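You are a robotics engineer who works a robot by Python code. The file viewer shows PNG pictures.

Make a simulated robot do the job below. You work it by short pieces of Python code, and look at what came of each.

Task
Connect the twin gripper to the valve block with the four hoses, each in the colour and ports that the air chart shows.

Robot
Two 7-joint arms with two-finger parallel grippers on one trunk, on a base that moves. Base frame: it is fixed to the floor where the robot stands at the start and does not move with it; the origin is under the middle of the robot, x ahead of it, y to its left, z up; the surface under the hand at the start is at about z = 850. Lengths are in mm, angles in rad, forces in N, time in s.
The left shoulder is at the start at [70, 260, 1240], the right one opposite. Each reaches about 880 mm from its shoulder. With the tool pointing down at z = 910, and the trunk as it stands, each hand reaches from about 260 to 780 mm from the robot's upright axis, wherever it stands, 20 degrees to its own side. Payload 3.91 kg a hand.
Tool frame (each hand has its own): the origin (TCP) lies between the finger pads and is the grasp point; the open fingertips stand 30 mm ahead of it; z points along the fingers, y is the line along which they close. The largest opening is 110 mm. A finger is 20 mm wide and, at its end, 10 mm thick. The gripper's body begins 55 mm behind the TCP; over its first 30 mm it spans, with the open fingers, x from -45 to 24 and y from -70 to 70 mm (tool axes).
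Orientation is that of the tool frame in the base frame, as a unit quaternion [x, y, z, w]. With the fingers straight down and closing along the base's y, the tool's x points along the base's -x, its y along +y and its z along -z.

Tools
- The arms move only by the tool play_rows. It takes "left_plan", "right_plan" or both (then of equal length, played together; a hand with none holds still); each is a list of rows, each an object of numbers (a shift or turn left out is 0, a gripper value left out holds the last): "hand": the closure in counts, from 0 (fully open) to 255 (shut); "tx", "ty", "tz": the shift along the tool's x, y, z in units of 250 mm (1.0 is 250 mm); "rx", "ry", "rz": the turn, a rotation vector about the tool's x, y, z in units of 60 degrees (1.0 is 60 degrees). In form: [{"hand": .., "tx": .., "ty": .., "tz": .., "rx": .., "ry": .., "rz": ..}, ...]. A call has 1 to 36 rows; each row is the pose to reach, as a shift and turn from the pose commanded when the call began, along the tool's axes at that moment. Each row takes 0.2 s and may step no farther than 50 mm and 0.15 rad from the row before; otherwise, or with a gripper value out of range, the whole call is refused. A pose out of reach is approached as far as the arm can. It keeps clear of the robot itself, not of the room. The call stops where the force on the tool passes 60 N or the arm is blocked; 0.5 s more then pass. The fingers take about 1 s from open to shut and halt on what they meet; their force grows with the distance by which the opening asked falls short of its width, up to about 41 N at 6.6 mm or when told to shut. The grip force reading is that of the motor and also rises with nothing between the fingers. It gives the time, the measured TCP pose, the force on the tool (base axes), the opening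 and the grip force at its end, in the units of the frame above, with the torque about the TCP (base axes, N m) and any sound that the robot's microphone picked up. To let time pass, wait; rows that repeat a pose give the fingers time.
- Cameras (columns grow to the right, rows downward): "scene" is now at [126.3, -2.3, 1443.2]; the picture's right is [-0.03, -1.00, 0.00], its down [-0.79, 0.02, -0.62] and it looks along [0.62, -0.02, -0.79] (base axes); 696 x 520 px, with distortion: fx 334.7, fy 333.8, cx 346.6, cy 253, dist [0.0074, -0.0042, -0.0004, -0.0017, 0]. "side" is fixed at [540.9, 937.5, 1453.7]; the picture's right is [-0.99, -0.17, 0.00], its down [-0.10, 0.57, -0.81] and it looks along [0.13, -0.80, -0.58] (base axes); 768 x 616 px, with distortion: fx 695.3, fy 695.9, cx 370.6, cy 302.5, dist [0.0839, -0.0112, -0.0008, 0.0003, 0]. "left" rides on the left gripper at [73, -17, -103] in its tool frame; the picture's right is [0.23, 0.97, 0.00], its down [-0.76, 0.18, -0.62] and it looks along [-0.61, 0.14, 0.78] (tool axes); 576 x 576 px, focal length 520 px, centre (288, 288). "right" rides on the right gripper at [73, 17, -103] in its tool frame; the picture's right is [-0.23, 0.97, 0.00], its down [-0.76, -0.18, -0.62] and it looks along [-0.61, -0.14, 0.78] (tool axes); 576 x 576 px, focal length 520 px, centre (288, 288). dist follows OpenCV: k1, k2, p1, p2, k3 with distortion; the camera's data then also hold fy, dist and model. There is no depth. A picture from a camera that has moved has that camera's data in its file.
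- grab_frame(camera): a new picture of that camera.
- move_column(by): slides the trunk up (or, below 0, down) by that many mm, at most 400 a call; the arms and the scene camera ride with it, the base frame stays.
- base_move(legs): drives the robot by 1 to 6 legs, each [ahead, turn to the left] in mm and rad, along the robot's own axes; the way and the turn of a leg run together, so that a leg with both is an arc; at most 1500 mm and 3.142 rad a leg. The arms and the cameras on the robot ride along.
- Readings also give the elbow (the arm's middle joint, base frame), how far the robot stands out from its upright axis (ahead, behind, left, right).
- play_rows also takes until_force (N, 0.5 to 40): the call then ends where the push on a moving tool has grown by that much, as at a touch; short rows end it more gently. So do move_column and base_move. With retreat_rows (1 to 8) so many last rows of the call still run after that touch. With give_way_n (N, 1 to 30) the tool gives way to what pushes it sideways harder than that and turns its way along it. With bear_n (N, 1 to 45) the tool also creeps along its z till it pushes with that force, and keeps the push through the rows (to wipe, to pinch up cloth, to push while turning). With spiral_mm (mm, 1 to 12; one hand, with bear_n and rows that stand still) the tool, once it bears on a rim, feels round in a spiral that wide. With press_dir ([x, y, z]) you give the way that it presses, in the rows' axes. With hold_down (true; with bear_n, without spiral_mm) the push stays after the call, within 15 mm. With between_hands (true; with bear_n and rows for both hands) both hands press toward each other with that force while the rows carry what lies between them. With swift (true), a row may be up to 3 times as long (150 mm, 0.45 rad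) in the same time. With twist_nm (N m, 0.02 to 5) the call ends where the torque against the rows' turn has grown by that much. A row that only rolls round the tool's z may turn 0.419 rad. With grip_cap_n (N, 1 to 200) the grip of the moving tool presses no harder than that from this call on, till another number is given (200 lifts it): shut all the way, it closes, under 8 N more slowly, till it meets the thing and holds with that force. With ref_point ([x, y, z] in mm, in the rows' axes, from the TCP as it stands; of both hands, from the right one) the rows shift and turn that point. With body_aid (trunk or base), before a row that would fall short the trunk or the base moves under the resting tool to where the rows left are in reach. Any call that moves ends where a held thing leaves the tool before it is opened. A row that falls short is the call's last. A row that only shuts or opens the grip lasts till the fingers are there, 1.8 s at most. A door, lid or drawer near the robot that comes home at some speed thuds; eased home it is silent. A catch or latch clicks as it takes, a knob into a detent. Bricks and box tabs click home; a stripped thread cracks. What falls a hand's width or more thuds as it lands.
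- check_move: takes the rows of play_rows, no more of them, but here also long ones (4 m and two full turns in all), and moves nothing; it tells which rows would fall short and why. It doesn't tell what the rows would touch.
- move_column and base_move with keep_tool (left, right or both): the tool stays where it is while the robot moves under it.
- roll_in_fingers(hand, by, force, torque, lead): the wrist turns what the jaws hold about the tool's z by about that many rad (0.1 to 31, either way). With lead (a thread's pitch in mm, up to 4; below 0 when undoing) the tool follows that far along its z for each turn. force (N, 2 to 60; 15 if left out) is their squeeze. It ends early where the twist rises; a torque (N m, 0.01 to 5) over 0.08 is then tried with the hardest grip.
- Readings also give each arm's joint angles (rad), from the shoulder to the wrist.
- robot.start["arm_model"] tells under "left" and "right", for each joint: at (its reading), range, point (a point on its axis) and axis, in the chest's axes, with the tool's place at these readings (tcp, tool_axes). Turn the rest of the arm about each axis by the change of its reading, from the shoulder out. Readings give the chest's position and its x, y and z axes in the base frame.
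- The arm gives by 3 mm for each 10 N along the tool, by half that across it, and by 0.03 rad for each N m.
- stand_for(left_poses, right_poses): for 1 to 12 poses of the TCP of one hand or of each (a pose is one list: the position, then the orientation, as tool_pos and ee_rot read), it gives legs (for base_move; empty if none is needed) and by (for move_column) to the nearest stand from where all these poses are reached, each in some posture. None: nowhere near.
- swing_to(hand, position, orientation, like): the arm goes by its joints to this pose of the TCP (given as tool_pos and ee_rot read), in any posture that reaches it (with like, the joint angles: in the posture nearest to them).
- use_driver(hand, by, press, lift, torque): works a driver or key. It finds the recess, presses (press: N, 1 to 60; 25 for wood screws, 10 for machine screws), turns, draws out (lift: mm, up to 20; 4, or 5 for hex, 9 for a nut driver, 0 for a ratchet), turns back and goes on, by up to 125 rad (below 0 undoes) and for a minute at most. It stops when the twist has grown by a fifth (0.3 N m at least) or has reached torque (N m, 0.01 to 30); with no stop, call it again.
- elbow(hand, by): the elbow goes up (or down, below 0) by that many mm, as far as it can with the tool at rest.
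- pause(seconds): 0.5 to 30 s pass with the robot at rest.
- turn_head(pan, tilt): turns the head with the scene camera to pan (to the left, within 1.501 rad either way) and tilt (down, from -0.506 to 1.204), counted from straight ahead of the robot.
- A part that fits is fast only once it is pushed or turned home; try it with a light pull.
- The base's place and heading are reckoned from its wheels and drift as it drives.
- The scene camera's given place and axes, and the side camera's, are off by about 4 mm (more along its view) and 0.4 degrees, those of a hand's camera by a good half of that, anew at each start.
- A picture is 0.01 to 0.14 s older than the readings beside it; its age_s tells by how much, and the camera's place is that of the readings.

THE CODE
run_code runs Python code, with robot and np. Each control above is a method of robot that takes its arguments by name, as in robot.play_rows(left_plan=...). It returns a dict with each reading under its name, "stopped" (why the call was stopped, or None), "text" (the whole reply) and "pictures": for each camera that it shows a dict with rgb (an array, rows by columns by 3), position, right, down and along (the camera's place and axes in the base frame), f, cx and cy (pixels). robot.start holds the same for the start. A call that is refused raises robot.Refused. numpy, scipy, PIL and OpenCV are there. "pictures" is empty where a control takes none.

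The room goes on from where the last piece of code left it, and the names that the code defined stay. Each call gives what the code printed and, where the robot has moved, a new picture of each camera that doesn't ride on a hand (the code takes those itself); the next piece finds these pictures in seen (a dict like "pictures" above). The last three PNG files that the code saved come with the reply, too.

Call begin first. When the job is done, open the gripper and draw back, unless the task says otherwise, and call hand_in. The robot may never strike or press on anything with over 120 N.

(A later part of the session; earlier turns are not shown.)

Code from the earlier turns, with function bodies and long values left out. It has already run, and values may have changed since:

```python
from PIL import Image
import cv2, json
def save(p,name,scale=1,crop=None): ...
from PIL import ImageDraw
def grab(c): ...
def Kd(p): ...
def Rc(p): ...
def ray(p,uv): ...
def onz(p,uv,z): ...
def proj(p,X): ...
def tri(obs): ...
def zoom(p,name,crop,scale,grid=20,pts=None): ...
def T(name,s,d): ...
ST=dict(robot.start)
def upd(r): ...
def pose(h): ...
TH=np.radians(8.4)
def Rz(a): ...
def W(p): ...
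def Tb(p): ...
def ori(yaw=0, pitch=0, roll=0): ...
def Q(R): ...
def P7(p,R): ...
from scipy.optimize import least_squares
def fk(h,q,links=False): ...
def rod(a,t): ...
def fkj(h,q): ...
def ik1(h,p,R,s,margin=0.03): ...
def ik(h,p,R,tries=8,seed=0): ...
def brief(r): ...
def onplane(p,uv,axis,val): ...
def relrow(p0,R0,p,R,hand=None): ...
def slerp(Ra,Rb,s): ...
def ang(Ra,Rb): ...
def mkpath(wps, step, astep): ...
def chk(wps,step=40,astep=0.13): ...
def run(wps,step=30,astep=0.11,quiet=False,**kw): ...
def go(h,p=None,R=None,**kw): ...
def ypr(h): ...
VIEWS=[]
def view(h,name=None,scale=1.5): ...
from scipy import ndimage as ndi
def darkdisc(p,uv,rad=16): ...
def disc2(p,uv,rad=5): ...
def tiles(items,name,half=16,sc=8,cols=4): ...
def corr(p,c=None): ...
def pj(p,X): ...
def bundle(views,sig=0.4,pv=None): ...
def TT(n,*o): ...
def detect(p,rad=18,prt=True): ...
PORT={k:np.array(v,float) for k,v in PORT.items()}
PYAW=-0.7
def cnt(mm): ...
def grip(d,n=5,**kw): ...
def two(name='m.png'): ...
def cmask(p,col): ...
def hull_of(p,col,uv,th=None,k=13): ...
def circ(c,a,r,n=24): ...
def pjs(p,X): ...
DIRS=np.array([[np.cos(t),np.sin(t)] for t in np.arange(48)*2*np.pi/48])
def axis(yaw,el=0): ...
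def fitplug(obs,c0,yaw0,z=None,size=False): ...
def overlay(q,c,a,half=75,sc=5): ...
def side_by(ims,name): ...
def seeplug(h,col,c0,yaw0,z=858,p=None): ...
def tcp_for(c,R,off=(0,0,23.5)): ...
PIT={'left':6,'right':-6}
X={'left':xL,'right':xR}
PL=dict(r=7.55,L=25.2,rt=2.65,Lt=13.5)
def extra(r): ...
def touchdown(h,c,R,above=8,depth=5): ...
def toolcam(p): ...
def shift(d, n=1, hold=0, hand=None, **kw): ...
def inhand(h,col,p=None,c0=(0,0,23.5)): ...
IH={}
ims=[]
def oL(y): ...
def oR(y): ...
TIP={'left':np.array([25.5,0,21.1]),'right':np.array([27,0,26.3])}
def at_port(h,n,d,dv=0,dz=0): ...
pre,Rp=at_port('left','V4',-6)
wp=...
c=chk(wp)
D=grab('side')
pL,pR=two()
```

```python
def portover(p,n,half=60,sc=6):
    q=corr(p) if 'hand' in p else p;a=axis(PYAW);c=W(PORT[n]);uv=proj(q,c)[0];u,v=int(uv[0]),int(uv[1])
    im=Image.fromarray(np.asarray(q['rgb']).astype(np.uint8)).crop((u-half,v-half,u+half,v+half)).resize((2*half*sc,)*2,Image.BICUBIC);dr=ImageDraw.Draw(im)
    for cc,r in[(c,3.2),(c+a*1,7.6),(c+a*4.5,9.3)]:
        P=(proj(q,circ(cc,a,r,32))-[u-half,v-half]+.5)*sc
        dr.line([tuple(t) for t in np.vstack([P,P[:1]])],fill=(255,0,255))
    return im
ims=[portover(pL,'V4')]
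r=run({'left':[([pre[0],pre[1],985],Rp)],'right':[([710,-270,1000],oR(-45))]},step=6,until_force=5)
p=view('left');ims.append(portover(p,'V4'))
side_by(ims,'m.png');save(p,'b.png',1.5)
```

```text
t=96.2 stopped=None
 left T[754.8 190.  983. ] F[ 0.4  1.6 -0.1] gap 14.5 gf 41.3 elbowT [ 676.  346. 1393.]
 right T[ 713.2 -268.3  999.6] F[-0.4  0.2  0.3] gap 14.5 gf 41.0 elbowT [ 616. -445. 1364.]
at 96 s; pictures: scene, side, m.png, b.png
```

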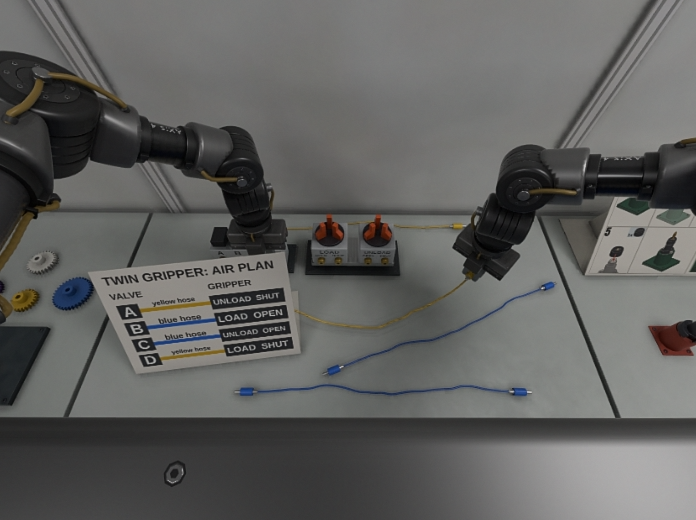

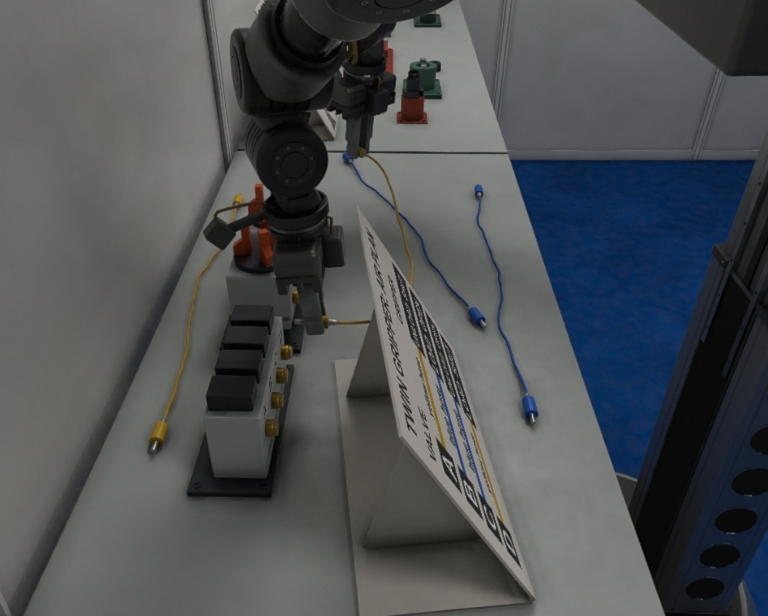

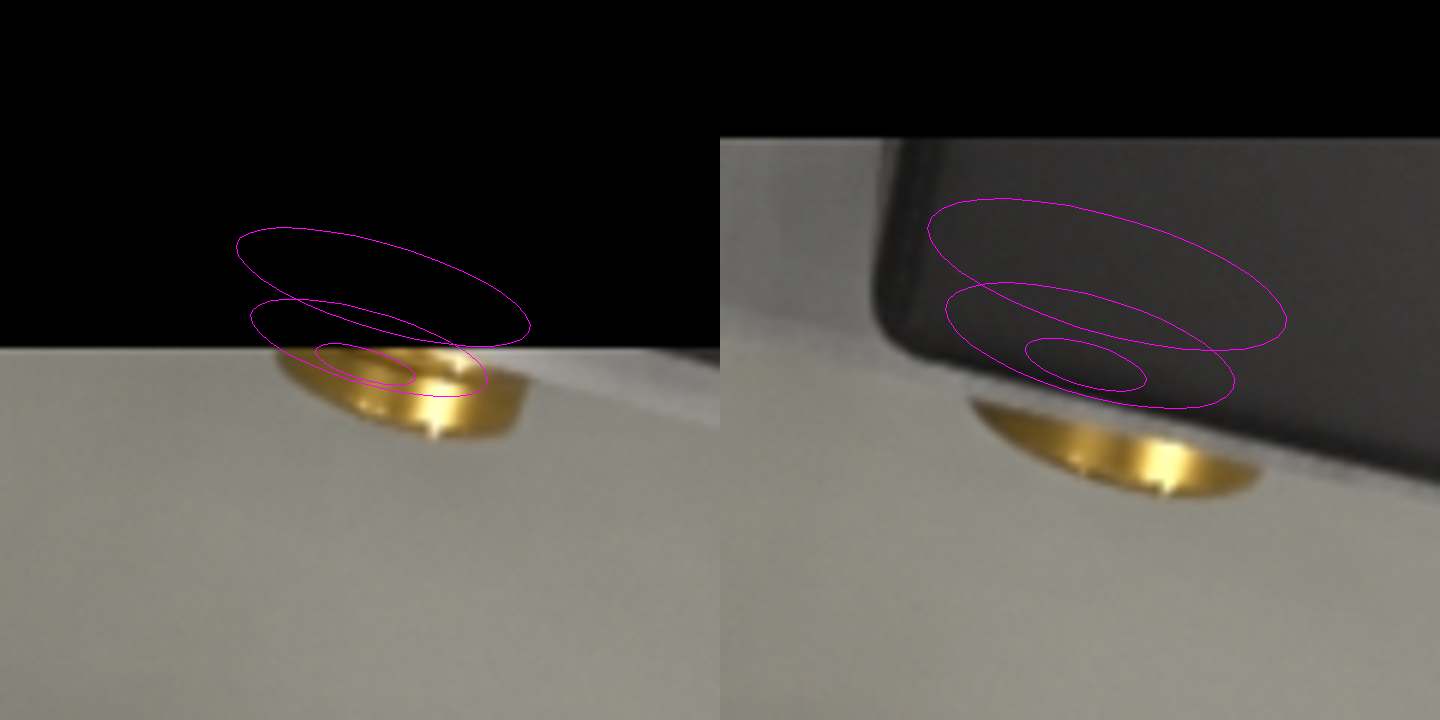

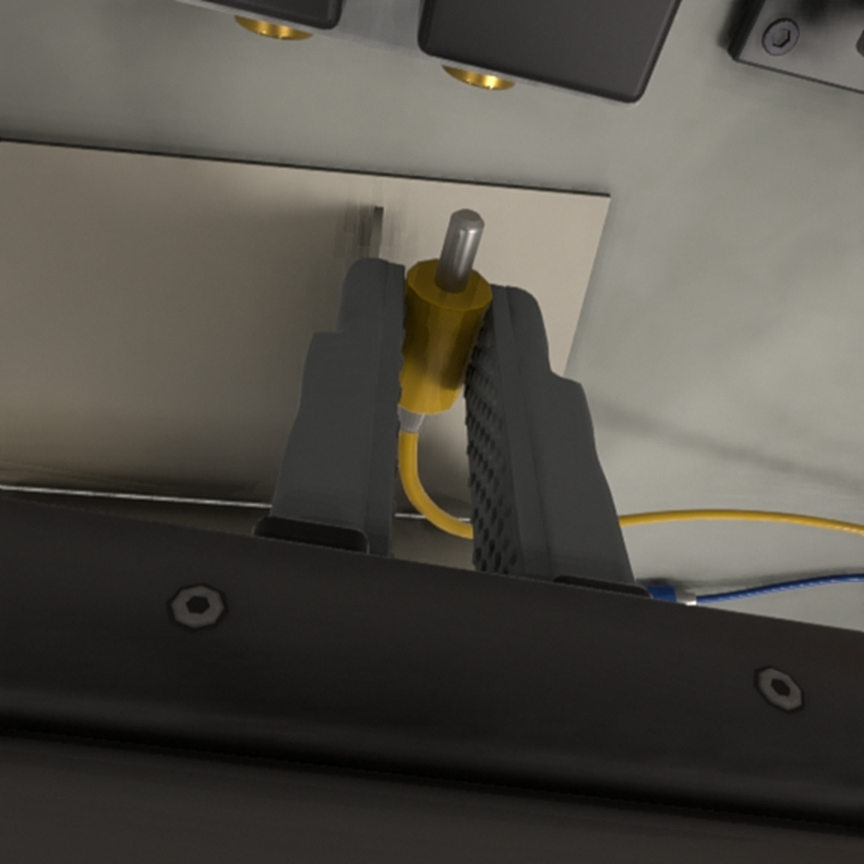

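```python
def brass_pts(p,uv,rad=40):
    s=cv2.resize(cmask(p,'y').astype(np.float32),None,fx=3,fy=3,interpolation=cv2.INTER_LINEAR)
    m=s>0.2;lab,n=ndi.label(m);best=None
    for i,sl in enumerate(ndi.find_objects(lab)):
        mm=lab[sl]==i+1
        if mm.sum()<300: continue
        c=np.array([(sl[1].start+sl[1].stop)/6,(sl[0].start+sl[0].stop)/6]);d=np.linalg.norm(c-uv)
        if d<rad and(best is None or d<best[0]): best=(d,i+1)
    if best is None: return None
    yy,xx=np.nonzero(lab==best[1]);return cv2.convexHull(np.c_[(xx+.5)/3-.5,(yy+.5)/3-.5].astype(np.float32))[:,0]
RP=7.5
def fitport(p,n,spread=50,z=None,prt=True):
    q=corr(p);a=axis(PYAW);c0=PORT[n].copy()
    if z: c0[2]=z
    uv=pj(q,W(c0));d=pj(q,W(c0)-a*5)-uv;t0=np.arctan2(d[1],d[0])
    H=brass_pts(q,uv+d)
    if H is None: print('no port');return None
    ts=t0+np.radians(np.linspace(-spread,spread,15));Dd=np.c_[np.cos(ts),np.sin(ts)]
    def f(x): return (pjs(q,circ(W([x[0],x[1],c0[2]])+a*0.4,a,RP,96))@Dd.T).max(0)-(H@Dd.T).max(0)
    r=least_squares(f,c0[:2]);c=np.array([*r.x,c0[2]])
    # same point in the tool frame, free of the noise of the readings
    qt=toolcam(p);ct=qt['position']+Rc(qt).T@(Rc(q)@(W(c)-q['position']))
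    if prt: print(n,'at',c.round(1),'rms',np.sqrt(np.mean(r.fun**2)).round(2),'tool',ct.round(1))
    return c,ct
for pp in (pL,p): fitport(pp,'V4');fitport(pp,'V4',65)
fitport(p,'V3')
def portover(p,n,half=40,sc=9,c=None):
    q=corr(p) if 'hand' in p else p;a=axis(PYAW);c=W(PORT[n] if c is None else c);uv=proj(q,c)[0];u,v=int(uv[0]),int(uv[1])
    im=Image.fromarray(np.asarray(q['rgb']).astype(np.uint8)).crop((u-half,v-half,u+half,v+half)).resize((2*half*sc,)*2,Image.BICUBIC);dr=ImageDraw.Draw(im)
    for cc,r in[(c,3.2),(c+a*0.4,RP),(c+a*4.5,9.3)]:
        P=(proj(q,circ(cc,a,r,32))-[u-half,v-half]+.5)*sc
        dr.line([tuple(t) for t in np.vstack([P,P[:1]])],fill=(255,0,255))
    return im
ims=[]
for k,n in[(7,'LS'),(0,'LS')]:
    pp=VIEWS[k];q=corr(pp);o,v=ray(q,pp['obs'][n]);c=Tb(o+v*((W(PORT[n])-o)@v));ims.append(portover(pp,n,c=c))
side_by(ims,'m.png')
```

```text
V4 at [781.7 186.1 911. ] rms 0.17 tool [ 39.8   1.9 113.8]
V4 at [781.7 186.1 911. ] rms 0.16 tool [ 39.8   1.9 113.8]
V4 at [780.2 187.2 911. ] rms 1.64 tool [36.4  0.8 68.6]
V4 at [780.4 187.4 911. ] rms 2.58 tool [36.6  0.6 68.6]
V3 at [780.2 228.3 911. ] rms 0.12 tool [ 35.7 -40.3  68.4]
at 96 s; pictures: m.png
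```

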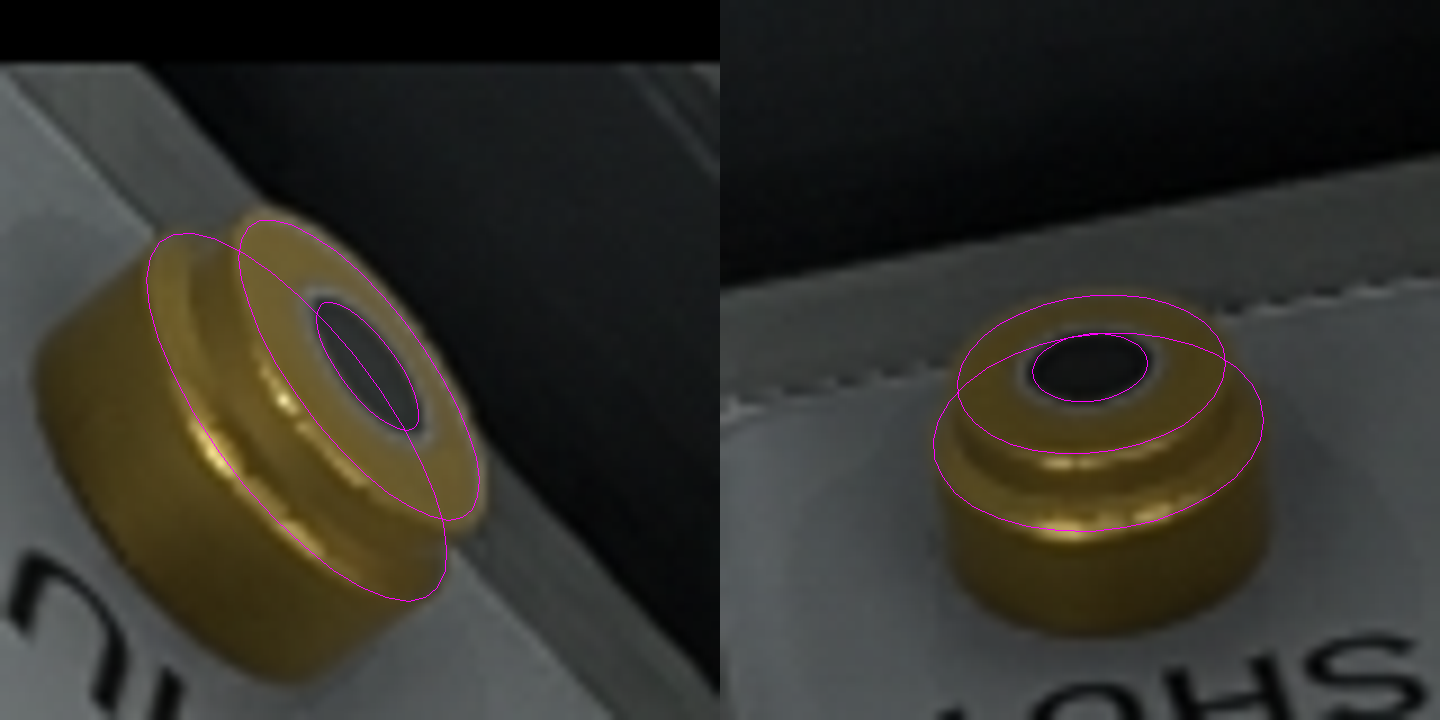

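```python
RP=7.9
def brass_pts(p,uv,rad=40):
    s=cv2.resize(cmask(p,'y').astype(np.float32),None,fx=3,fy=3,interpolation=cv2.INTER_LINEAR)
    m0=s>0.2;m=ndi.binary_dilation(m0,iterations=8);lab,n=ndi.label(m);best=None
    for i,sl in enumerate(ndi.find_objects(lab)):
        mm=(lab[sl]==i+1)&m0[sl]
        if mm.sum()<300: continue
        c=np.array([(sl[1].start+sl[1].stop)/6,(sl[0].start+sl[0].stop)/6]);d=np.linalg.norm(c-uv)
        if d<rad and(best is None or d<best[0]): best=(d,i+1)
    if best is None: return None
    yy,xx=np.nonzero((lab==best[1])&m0);return cv2.convexHull(np.c_[(xx+.5)/3-.5,(yy+.5)/3-.5].astype(np.float32))[:,0]
fitport(pL,'V4');fitport(p,'V4');fitport(p,'V3')
for n in('V1','V2','V3','V4'): PORT[n]+=[-2.2,-2.1,0]
pre,Rp=at_port('left','V4',-6)
r=run({'left':[(pre,Rp)],'right':[([710,-260,980],oR(-45))]},step=5,until_force=5)
upd(robot.pause(seconds=0.5))
def tipT(h):
    P,R=pose(h);return Tb(P+R@TIP[h])
def axT(h):
    P,R=pose(h);a=Rz(-TH)@R@np.array([np.cos(np.radians(PIT[h])),0,-np.sin(np.radians(PIT[h]))]);return np.degrees([np.arctan2(a[1],a[0]),np.arcsin(a[2])]).round(2)
print('tip',tipT('left'),axT('left'),PORT['V4'])
D=grab('side');zoom(D,'a.png',(260,310,360,390),10,grid=10);p=view('left','b.png')
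```

```text
V4 at [781.9 186.1 911. ] rms 0.41 tool [ 40.    1.9 113.8]
V4 at [780. 186. 911.] rms 0.38 tool [36.2  2.  68.6]
V3 at [780.4 228.3 911. ] rms 0.39 tool [ 35.9 -40.3  68.4]
t=99.5 stopped=None
 left T[751.  186.7 934.4] F[-0.   0.6 -0.4] gap 14.5 gf 41.4 elbowT [ 670.  336. 1344.]
 right T[ 708.4 -260.6  979.7] F[-0.7 -0.1  0. ] gap 14.5 gf 41.1 elbowT [ 619. -438. 1350.]
tip [774.159 186.611 910.73 ] [-0.49 -0.3 ] [780.8 186.3 911. ]
at 100 s; pictures: scene, side, a.png, b.png
```

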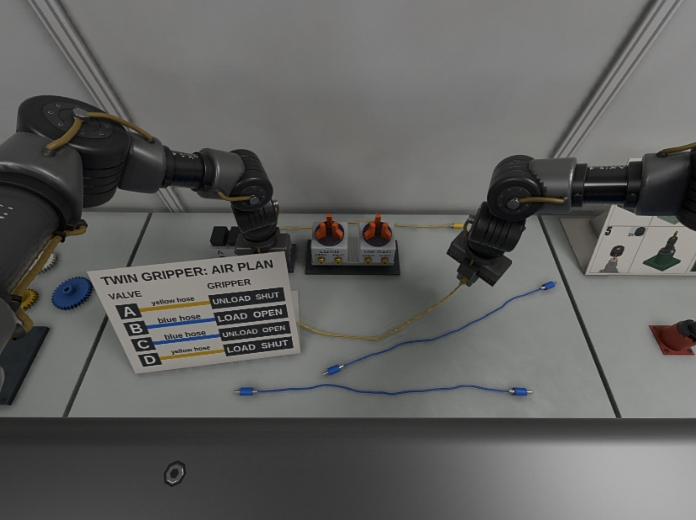

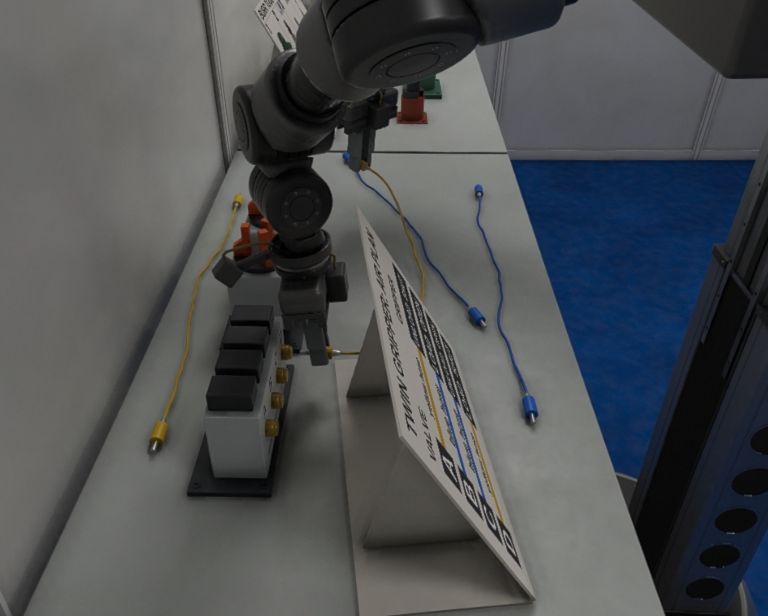

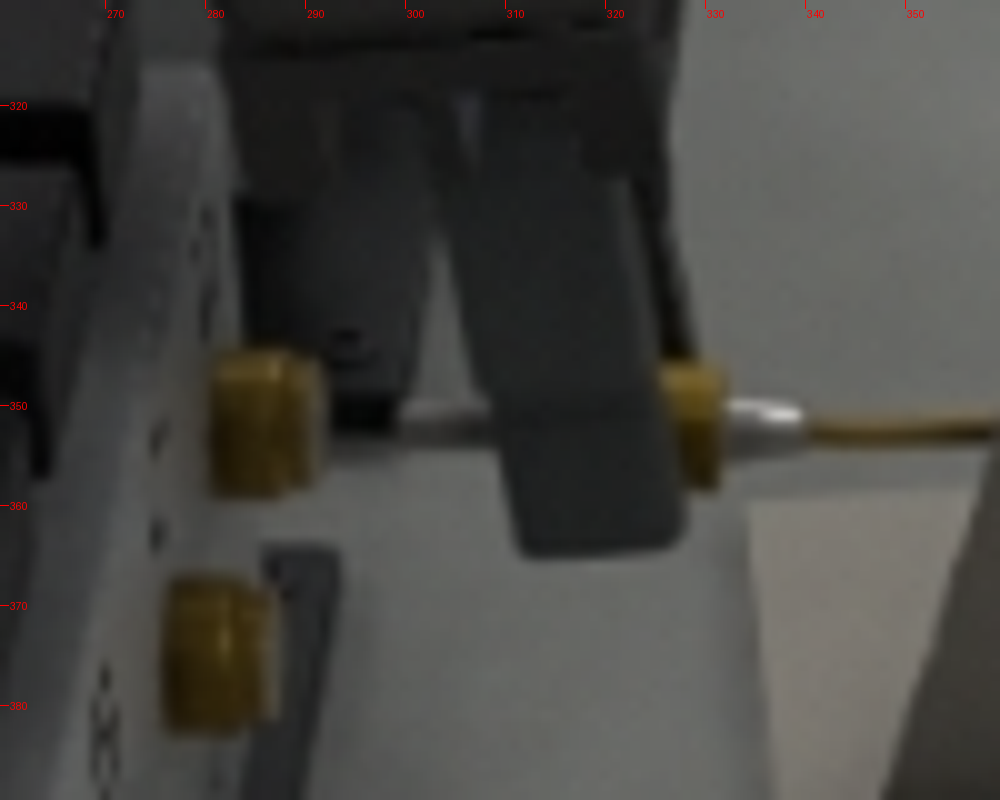

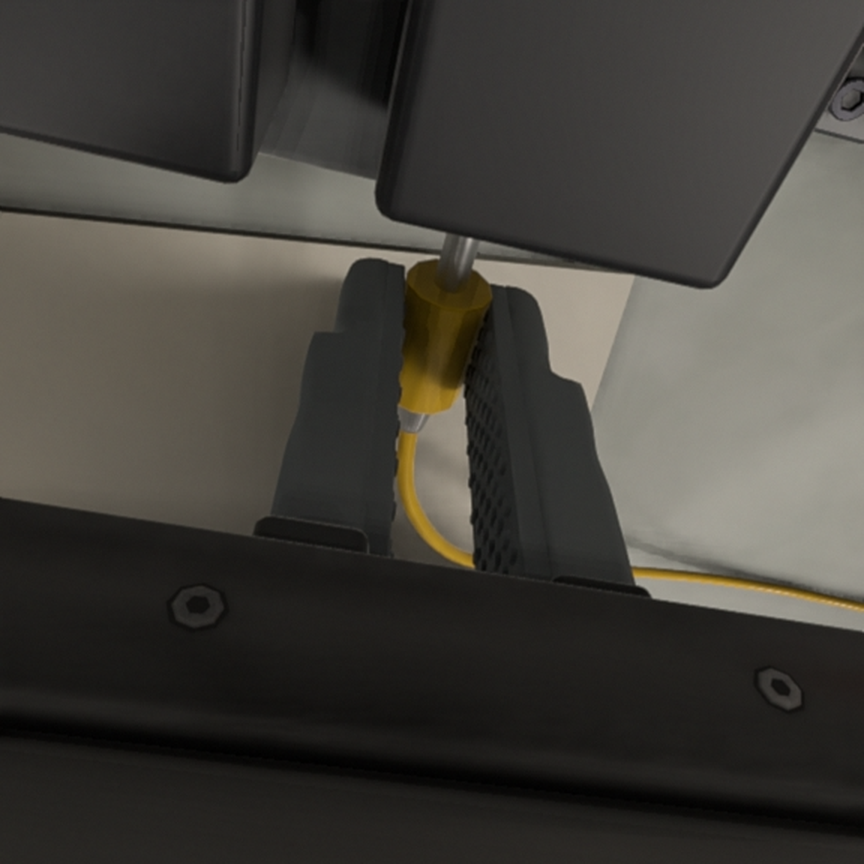

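```python
AXT=Rz(-TH)@axis(PYAW)
def status(h,n,r):
    upd(r);F=Rz(-TH)@np.array(r[h+'_force'])
    print('tip-port',(tipT(h)-PORT[n]).round(1),'F',F.round(1),'Tq',(Rz(-TH)@np.array(r[h+'_ft_torque'])).round(2),'gap',r[h+'_finger_gap'],axT(h));extra(r)
r=shift({'left':AXT*24},n=24,until_force=3);status('left','V4',r)
D=grab('side');zoom(D,'a.png',(260,310,360,390),10,grid=10);p=view('left','b.png')
```

```text
tip-port [4.9 0.  1.2] F [ 1.   2.3 -0.4] Tq [ 0.08 -0.    0.04] gap 14.5 [-0.37 -0.19]
["stopped in row 15 (left hand): the force on the tool changed by as much as was asked; the commanded pose now lies on the row's line, as far along as the tool got"]
at 104 s; pictures: scene, side, a.png, b.png
```

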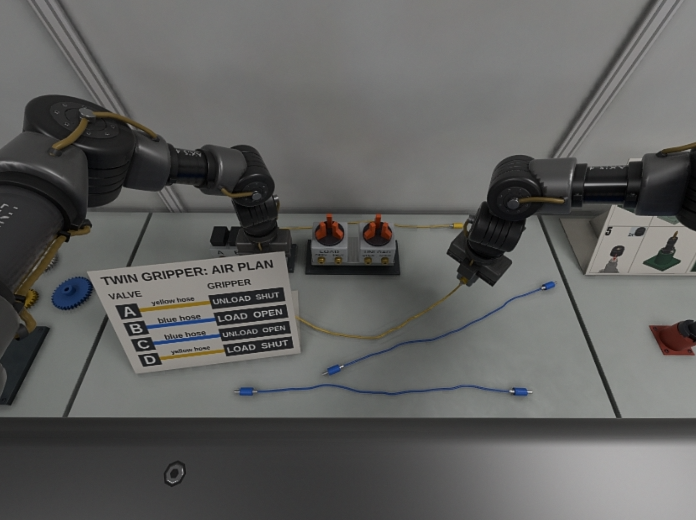

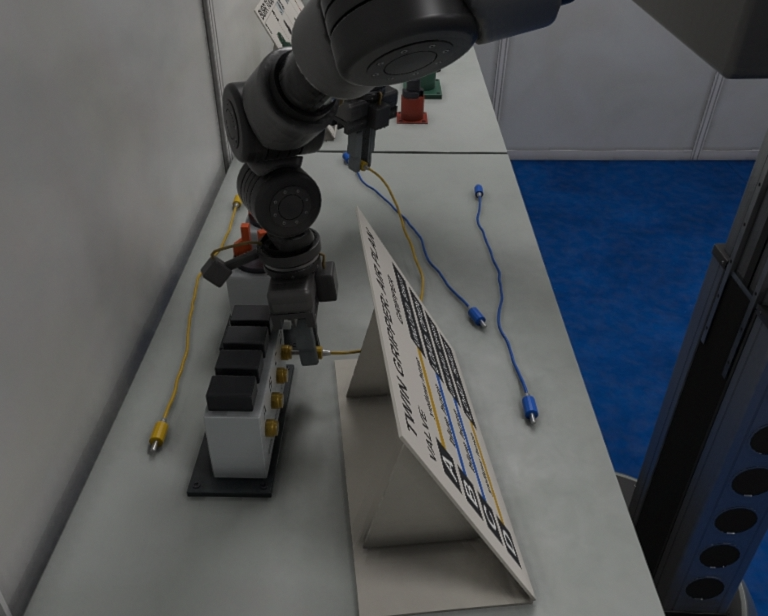

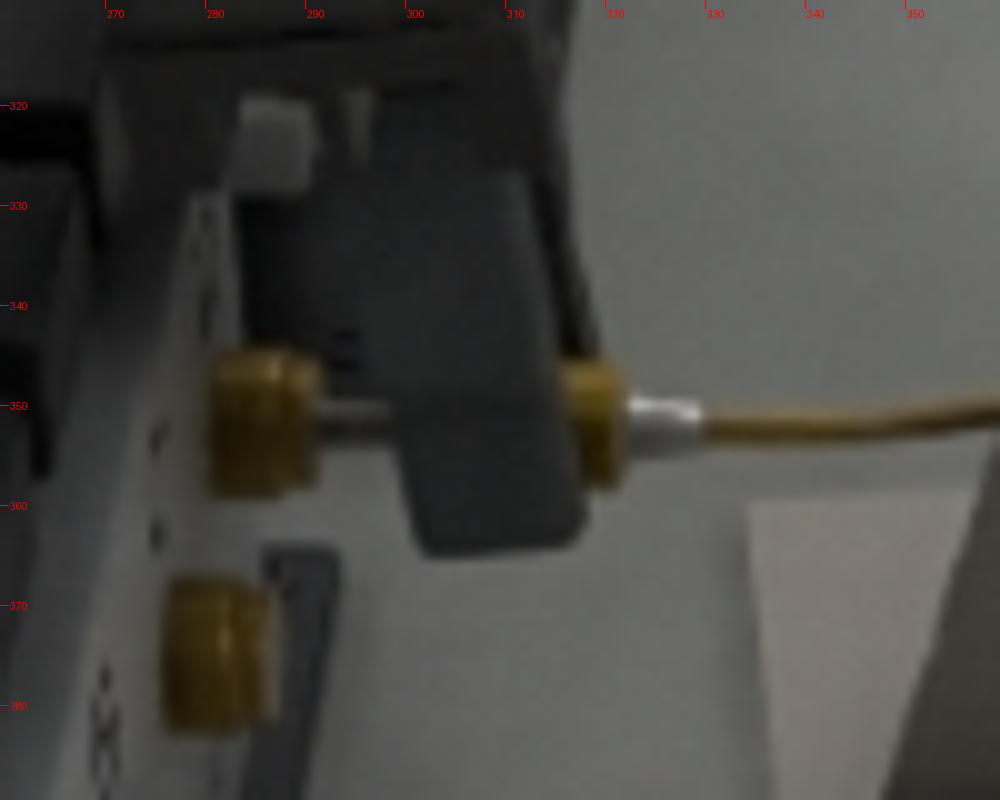

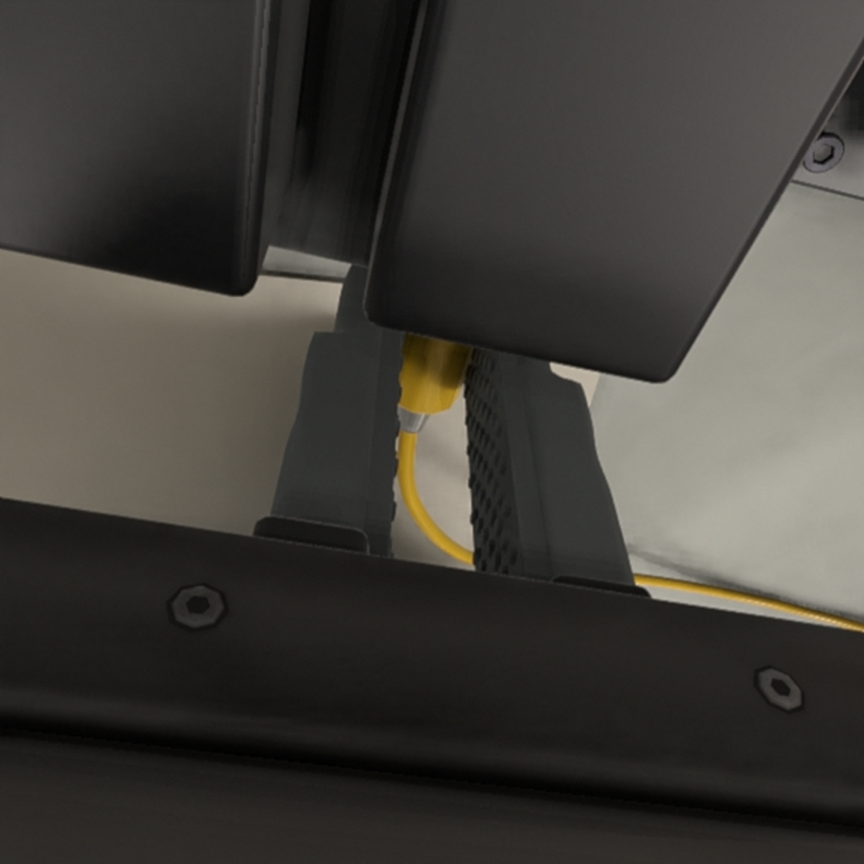

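```python
r=shift({'left':[0,0.3,0]});status('left','V4',r)
r=shift({'left':AXT*17},n=20,until_force=12);status('left','V4',r)
r=robot.pause(seconds=0.5);status('left','V4',r)
D=grab('side');zoom(D,'a.png',(260,310,360,390),10,grid=10)
```

```text
tip-port [ 4.9 -0.1  1.2] F [-1.1  3.9  0.6] Tq [0.12 0.03 0.1 ] gap 14.5 [-0.26 -0.18]
[]
tip-port [11.9  1.3  0.6] F [-3.4  3.1 -0.9] Tq [0.11 0.12 0.05] gap 14.5 [-0.38 -0.63]
["stopped in row 18 (left hand): the force on the tool changed by as much as was asked; the commanded pose now lies on the row's line, as far along as the tool got"]
tip-port [11.9  1.3  0.6] F [-3.   2.7  0.6] Tq [0.06 0.08 0.09] gap 14.5 [-0.39 -0.62]
[]
at 109 s; pictures: scene, side, a.png
```

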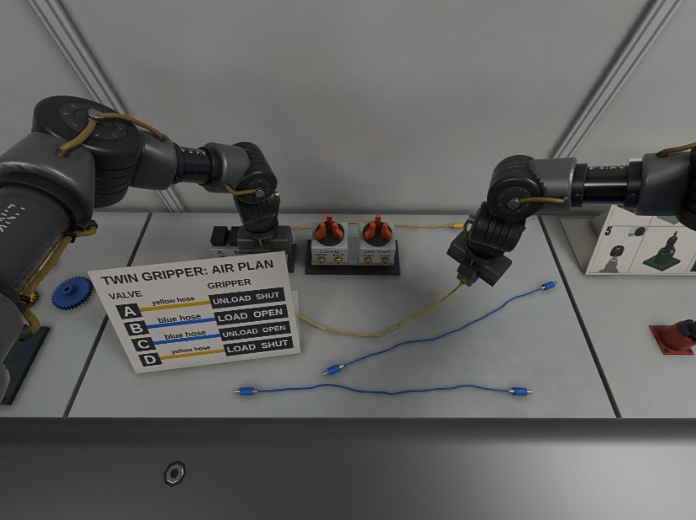

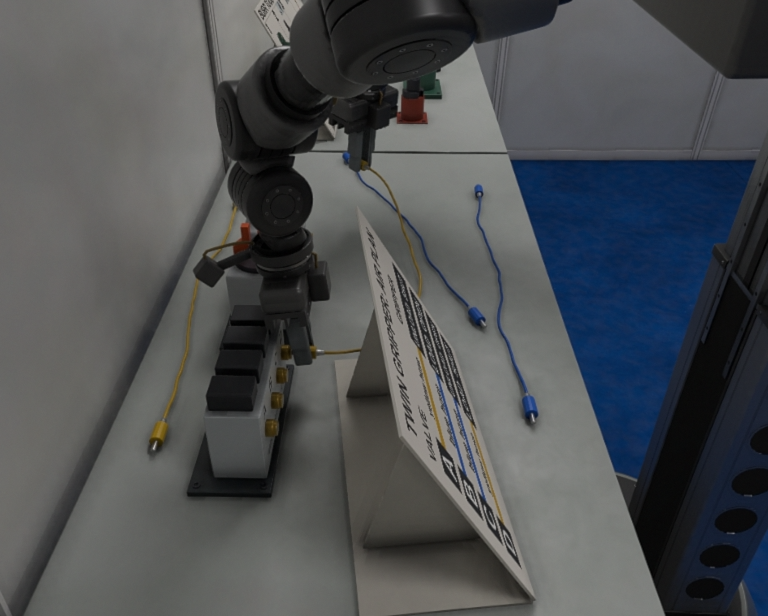

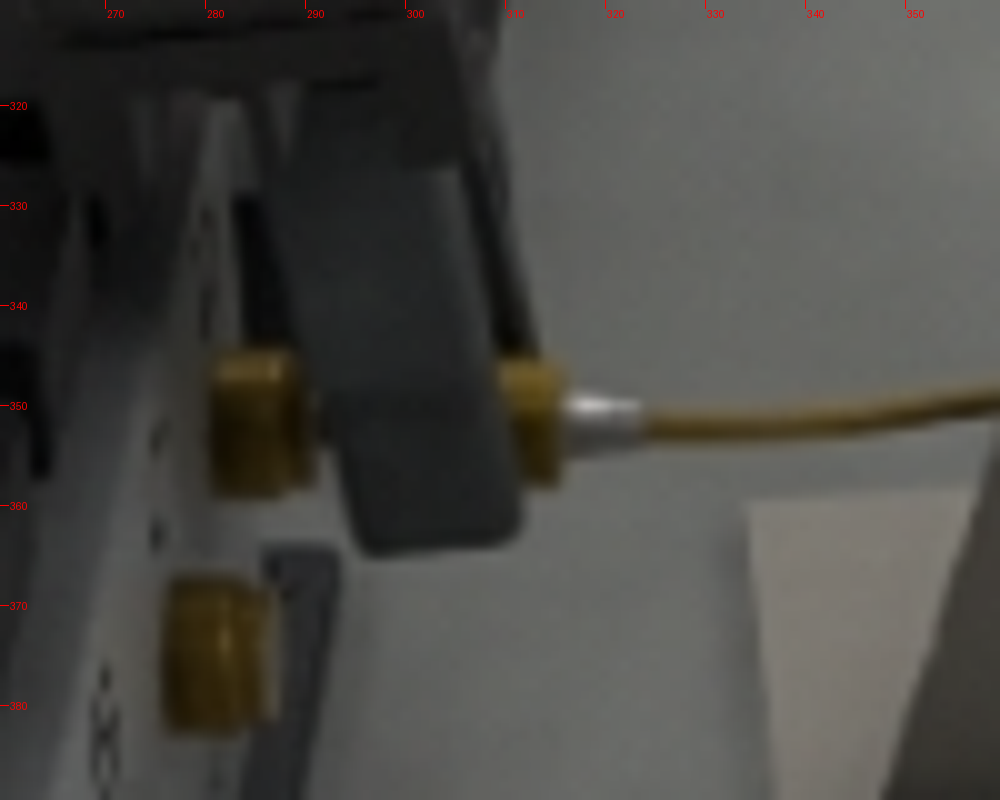

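```python
def Ft(h): return Rz(-TH)@np.array(ST[h+'_force'])
def pushlog(h,n,fmax=30,step=1.0,nmax=16,sgn=1):
    snd=[]
    for k in range(nmax):
        F=Ft(h);lat=np.clip(F*0.06,-0.3,0.3)*[0,1,1]*(np.abs(F)>1.5)
        r=shift({h:AXT*step*sgn+lat},n=1,hold=1);F=Ft(h)
        keys=('clock','left_','right_','trunk','robot x','stands','chest','head','left joints','right joints')
        ex=[l for l in r['text'].split('\n') if not l.startswith(keys) and 'mean' not in l]
        print(k,(tipT(h)-PORT[n]).round(1),F.round(1),axT(h),r[h+'_finger_gap'],ex)
        if -F[0]*sgn>fmax or r['stopped']: break
    return r
r=pushlog('left','V4',28);print(r['text'])
D=grab('side');zoom(D,'a.png',(260,310,360,390),10,grid=10)
```

```text
0 [11.9  1.2  0.7] [-4.2  4.6  0.4] [-0.5  -0.63] 14.5 []
1 [11.9  1.2  0.7] [-5.3  3.2  1.6] [-0.5  -0.63] 14.5 []
2 [11.9  1.3  0.6] [-6.9  3.4  1.3] [-0.39 -0.85] 14.5 []
3 [11.9  1.3  0.6] [-9.5  3.7  1.6] [-0.39 -0.97] 14.5 []
4 [11.9  1.3  0.6] [-10.8   2.   -0.6] [-0.6  -1.21] 14.5 []
5 [15.3  0.9  1.3] [-9.1  0.6 -0.3] [-0.5  -1.09] 14.5 []
6 [16.7  1.2  1.3] [-8.7  0.4 -0.8] [-0.5  -1.09] 14.5 ['heard: snap']
7 [16.7  1.3  1.2] [-10.3   1.7   1.7] [-0.5  -1.08] 14.5 []
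8 [16.7  1.3  1.2] [-11.4   2.6   1.5] [-0.5  -1.08] 14.5 []
9 [16.7  1.2  1.2] [-14.1   2.3   0.5] [-0.61 -1.32] 14.5 []
10 [16.7  1.1  1.2] [-15.4   1.2   2.3] [-0.72 -1.33] 14.5 []
11 [16.8  1.1  1.2] [-19.1   1.9   3.4] [-0.72 -1.33] 14.5 []
12 [16.8  1.1  1.2] [-20.2   0.3   0.5] [-0.72 -1.43] 14.5 []
13 [16.8  1.2  1.1] [-22.2   2.4   5. ] [-0.6  -1.67] 14.5 []
14 [16.8  1.2  1. ] [-24.5   1.3   4.2] [-0.6  -1.79] 14.5 []
15 [16.8  1.2  1. ] [-25.9   1.8   0.1] [-0.6  -2.01] 14.5 []
clock: 117.0
left_tool_pos: [739.6, 298.8, 936.4]
left_ee_rot: [0.995, 0.068, -0.07, 0.0]
left_force: [-25.9, -2.0, 0.1]
left_ft_torque: [-0.02, 0.43, 0.06]
left_finger_gap: 14.5
left_gripper_force: 41.2
left_joint angles: [1.403, 0.178, -2.213, 1.136, -0.969, 0.229, -0.532]
left_elbow: [618.7, 404.3, 1342.1]
right_tool_pos: [736.9, -153.5, 980.3]
right_ee_rot: [0.947, -0.315, 0.052, 0.016]
right_force: [-0.7, 0.1, -0.3]
right_ft_torque: [0.0, 0.01, 0.03]
right_finger_gap: 14.5
right_gripper_force: 40.9
right_joint angles: [1.374, 0.592, -1.932, 1.758, -1.171, -0.344, 0.36]
right_elbow: [676.7, -343.0, 1349.9]
left joints allow a turn about the tool's z of: [2.618, -3.84]
trunk travel left (down, up): [-932.0, 8.0]
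robot x, y, heading: [223.8, 42.9, 0.138]
stands out: [658.0, 284.0, 386.0, 524.0]
chest position: [221.0, 45.8, 1421.7]
chest axes: [[0.9906, 0.1368, 0.0035], [-0.1368, 0.9906, -0.0001], [-0.0035, -0.0004, 1.0]]
head pan, tilt: [-0.002, 0.998]
at 117 s; pictures: scene, side, a.png
```

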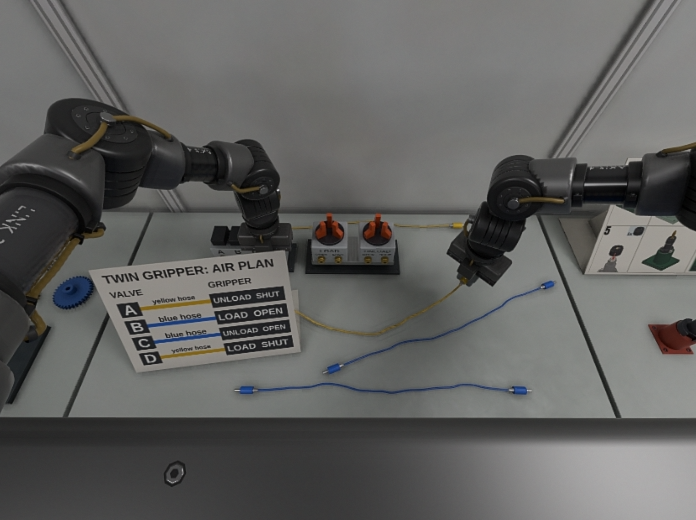

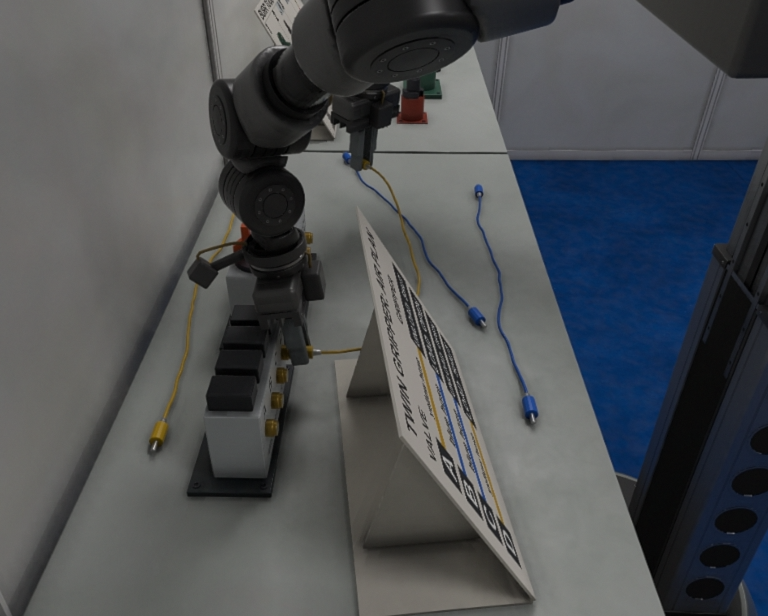

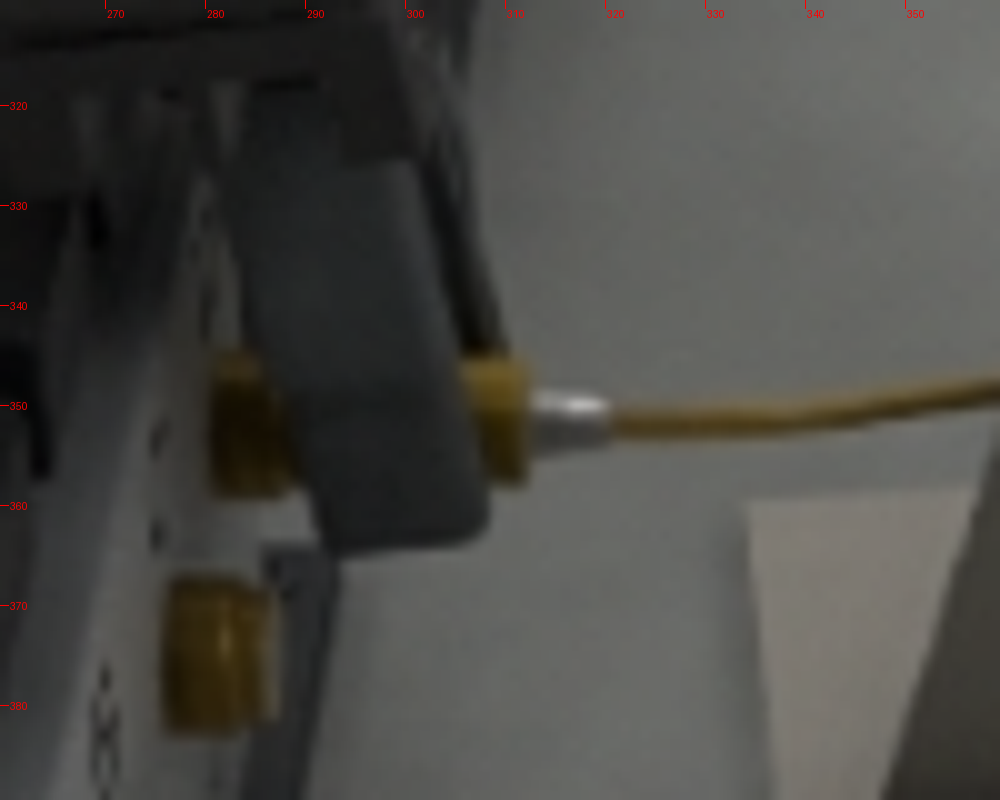

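```python
def unload(h,n):
    for k in range(3):
        upd(robot.pause(seconds=0.5));F=Ft(h)
        if np.linalg.norm(F)<1.3: break
        d=F*[0.48,0.25,0.25];shift({h:d},n=max(1,int(np.abs(d).max()/2.5)),hold=1)
    print('unloaded',(tipT(h)-PORT[n]).round(1),Ft(h).round(1))
def pulltest(h,n,mm=3):
    a=tipT(h);r=shift({h:-AXT*mm},n=3,hold=2);extra(r);upd(robot.pause(seconds=0.5))
    print('pull: moved',(tipT(h)-a).round(1),'F',Ft(h).round(1));ok=Ft(h)[0]>3 and (a-tipT(h))[0]<1.6
    return ok
unload('left','V4');ok=pulltest('left','V4');print(ok)
unload('left','V4')
```

```text
unloaded [16.9  1.2  1.3] [-0.4 -0.7 -1.1]
[]
pull: moved [0.8 0.4 0.2] F [4.4 0.5 2.1]
True
unloaded [17.8  1.7  1.5] [-0.2 -0.2  0.8]
at 125 s; pictures: scene, side
```

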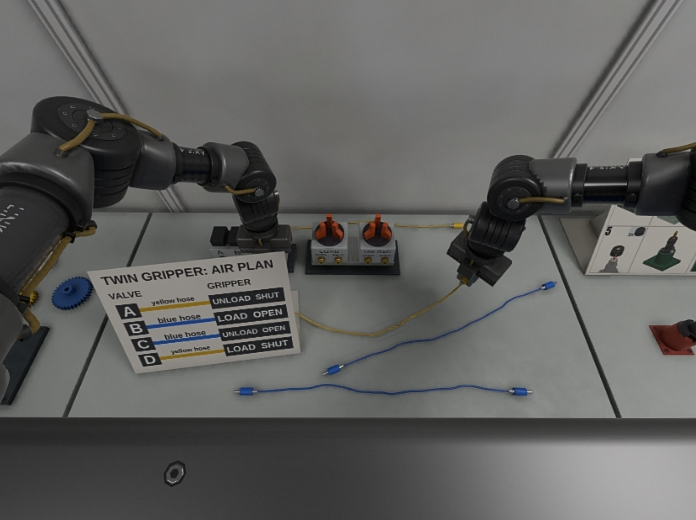

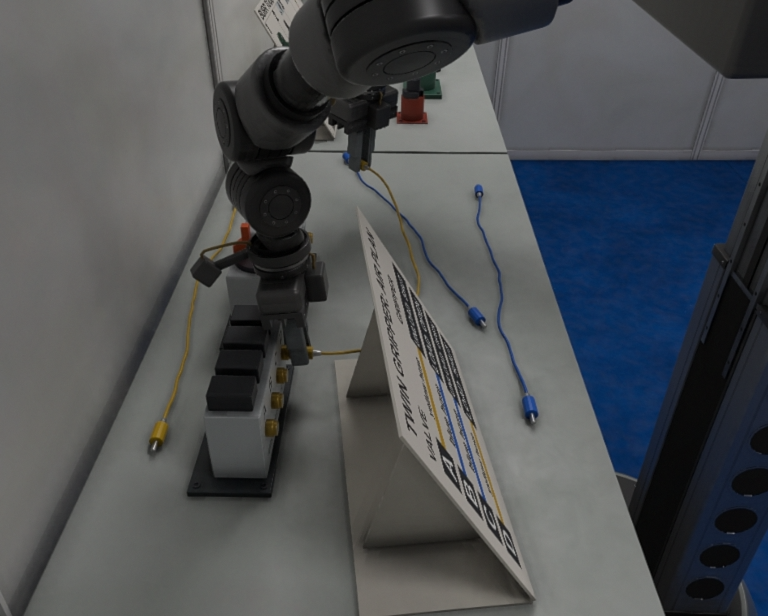

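```python
for n in('V1','V2','V3','V4'): PORT[n]+=[2.3,1.2,1.0]
grip({'left':28},3)
P=Tb(pose('left')[0])
r=run({'left':[(P+[-2,0,25],None)]},step=6,until_force=6)
if not r['bad']: r=run({'left':[(P+[-4,0,130],None)]},step=18)
D=grab('side');zoom(D,'a.png',(240,290,400,410),6,grid=10);p=view('left','b.png')
```

```text
t=126.1 stopped=None
 left T[775.7 187.9 936. ] F[-0.3  0.1 -0.6] gap 28.6 gf 0.0 elbowT [ 673.  321. 1345.]
 right T[ 708.6 -259.2  980.2] F[-0.3 -1.1 -0.1] gap 14.5 gf 40.9 elbowT [ 619. -438. 1350.]
t=127.7 stopped=None
 left T[772.8 186.5 960.9] F[ 0.4  0.5 -0.6] gap 28.6 gf 0.0 elbowT [ 677.  330. 1364.]
 right T[ 708.6 -259.2  980.1] F[-0.7  0.2  0. ] gap 14.5 gf 41.1 elbowT [ 619. -438. 1350.]
t=129.3 stopped=None
 left T[ 771.8  190.5 1066.6] F[ 0.3 -0.3  0.2] gap 28.6 gf 0.1 elbowT [ 673.  358. 1441.]
 right T[ 708.3 -259.3  980.1] F[ 0.7  0.4 -0.5] gap 14.5 gf 40.8 elbowT [ 619. -438. 1350.]
at 129 s; pictures: scene, side, a.png, b.png
```

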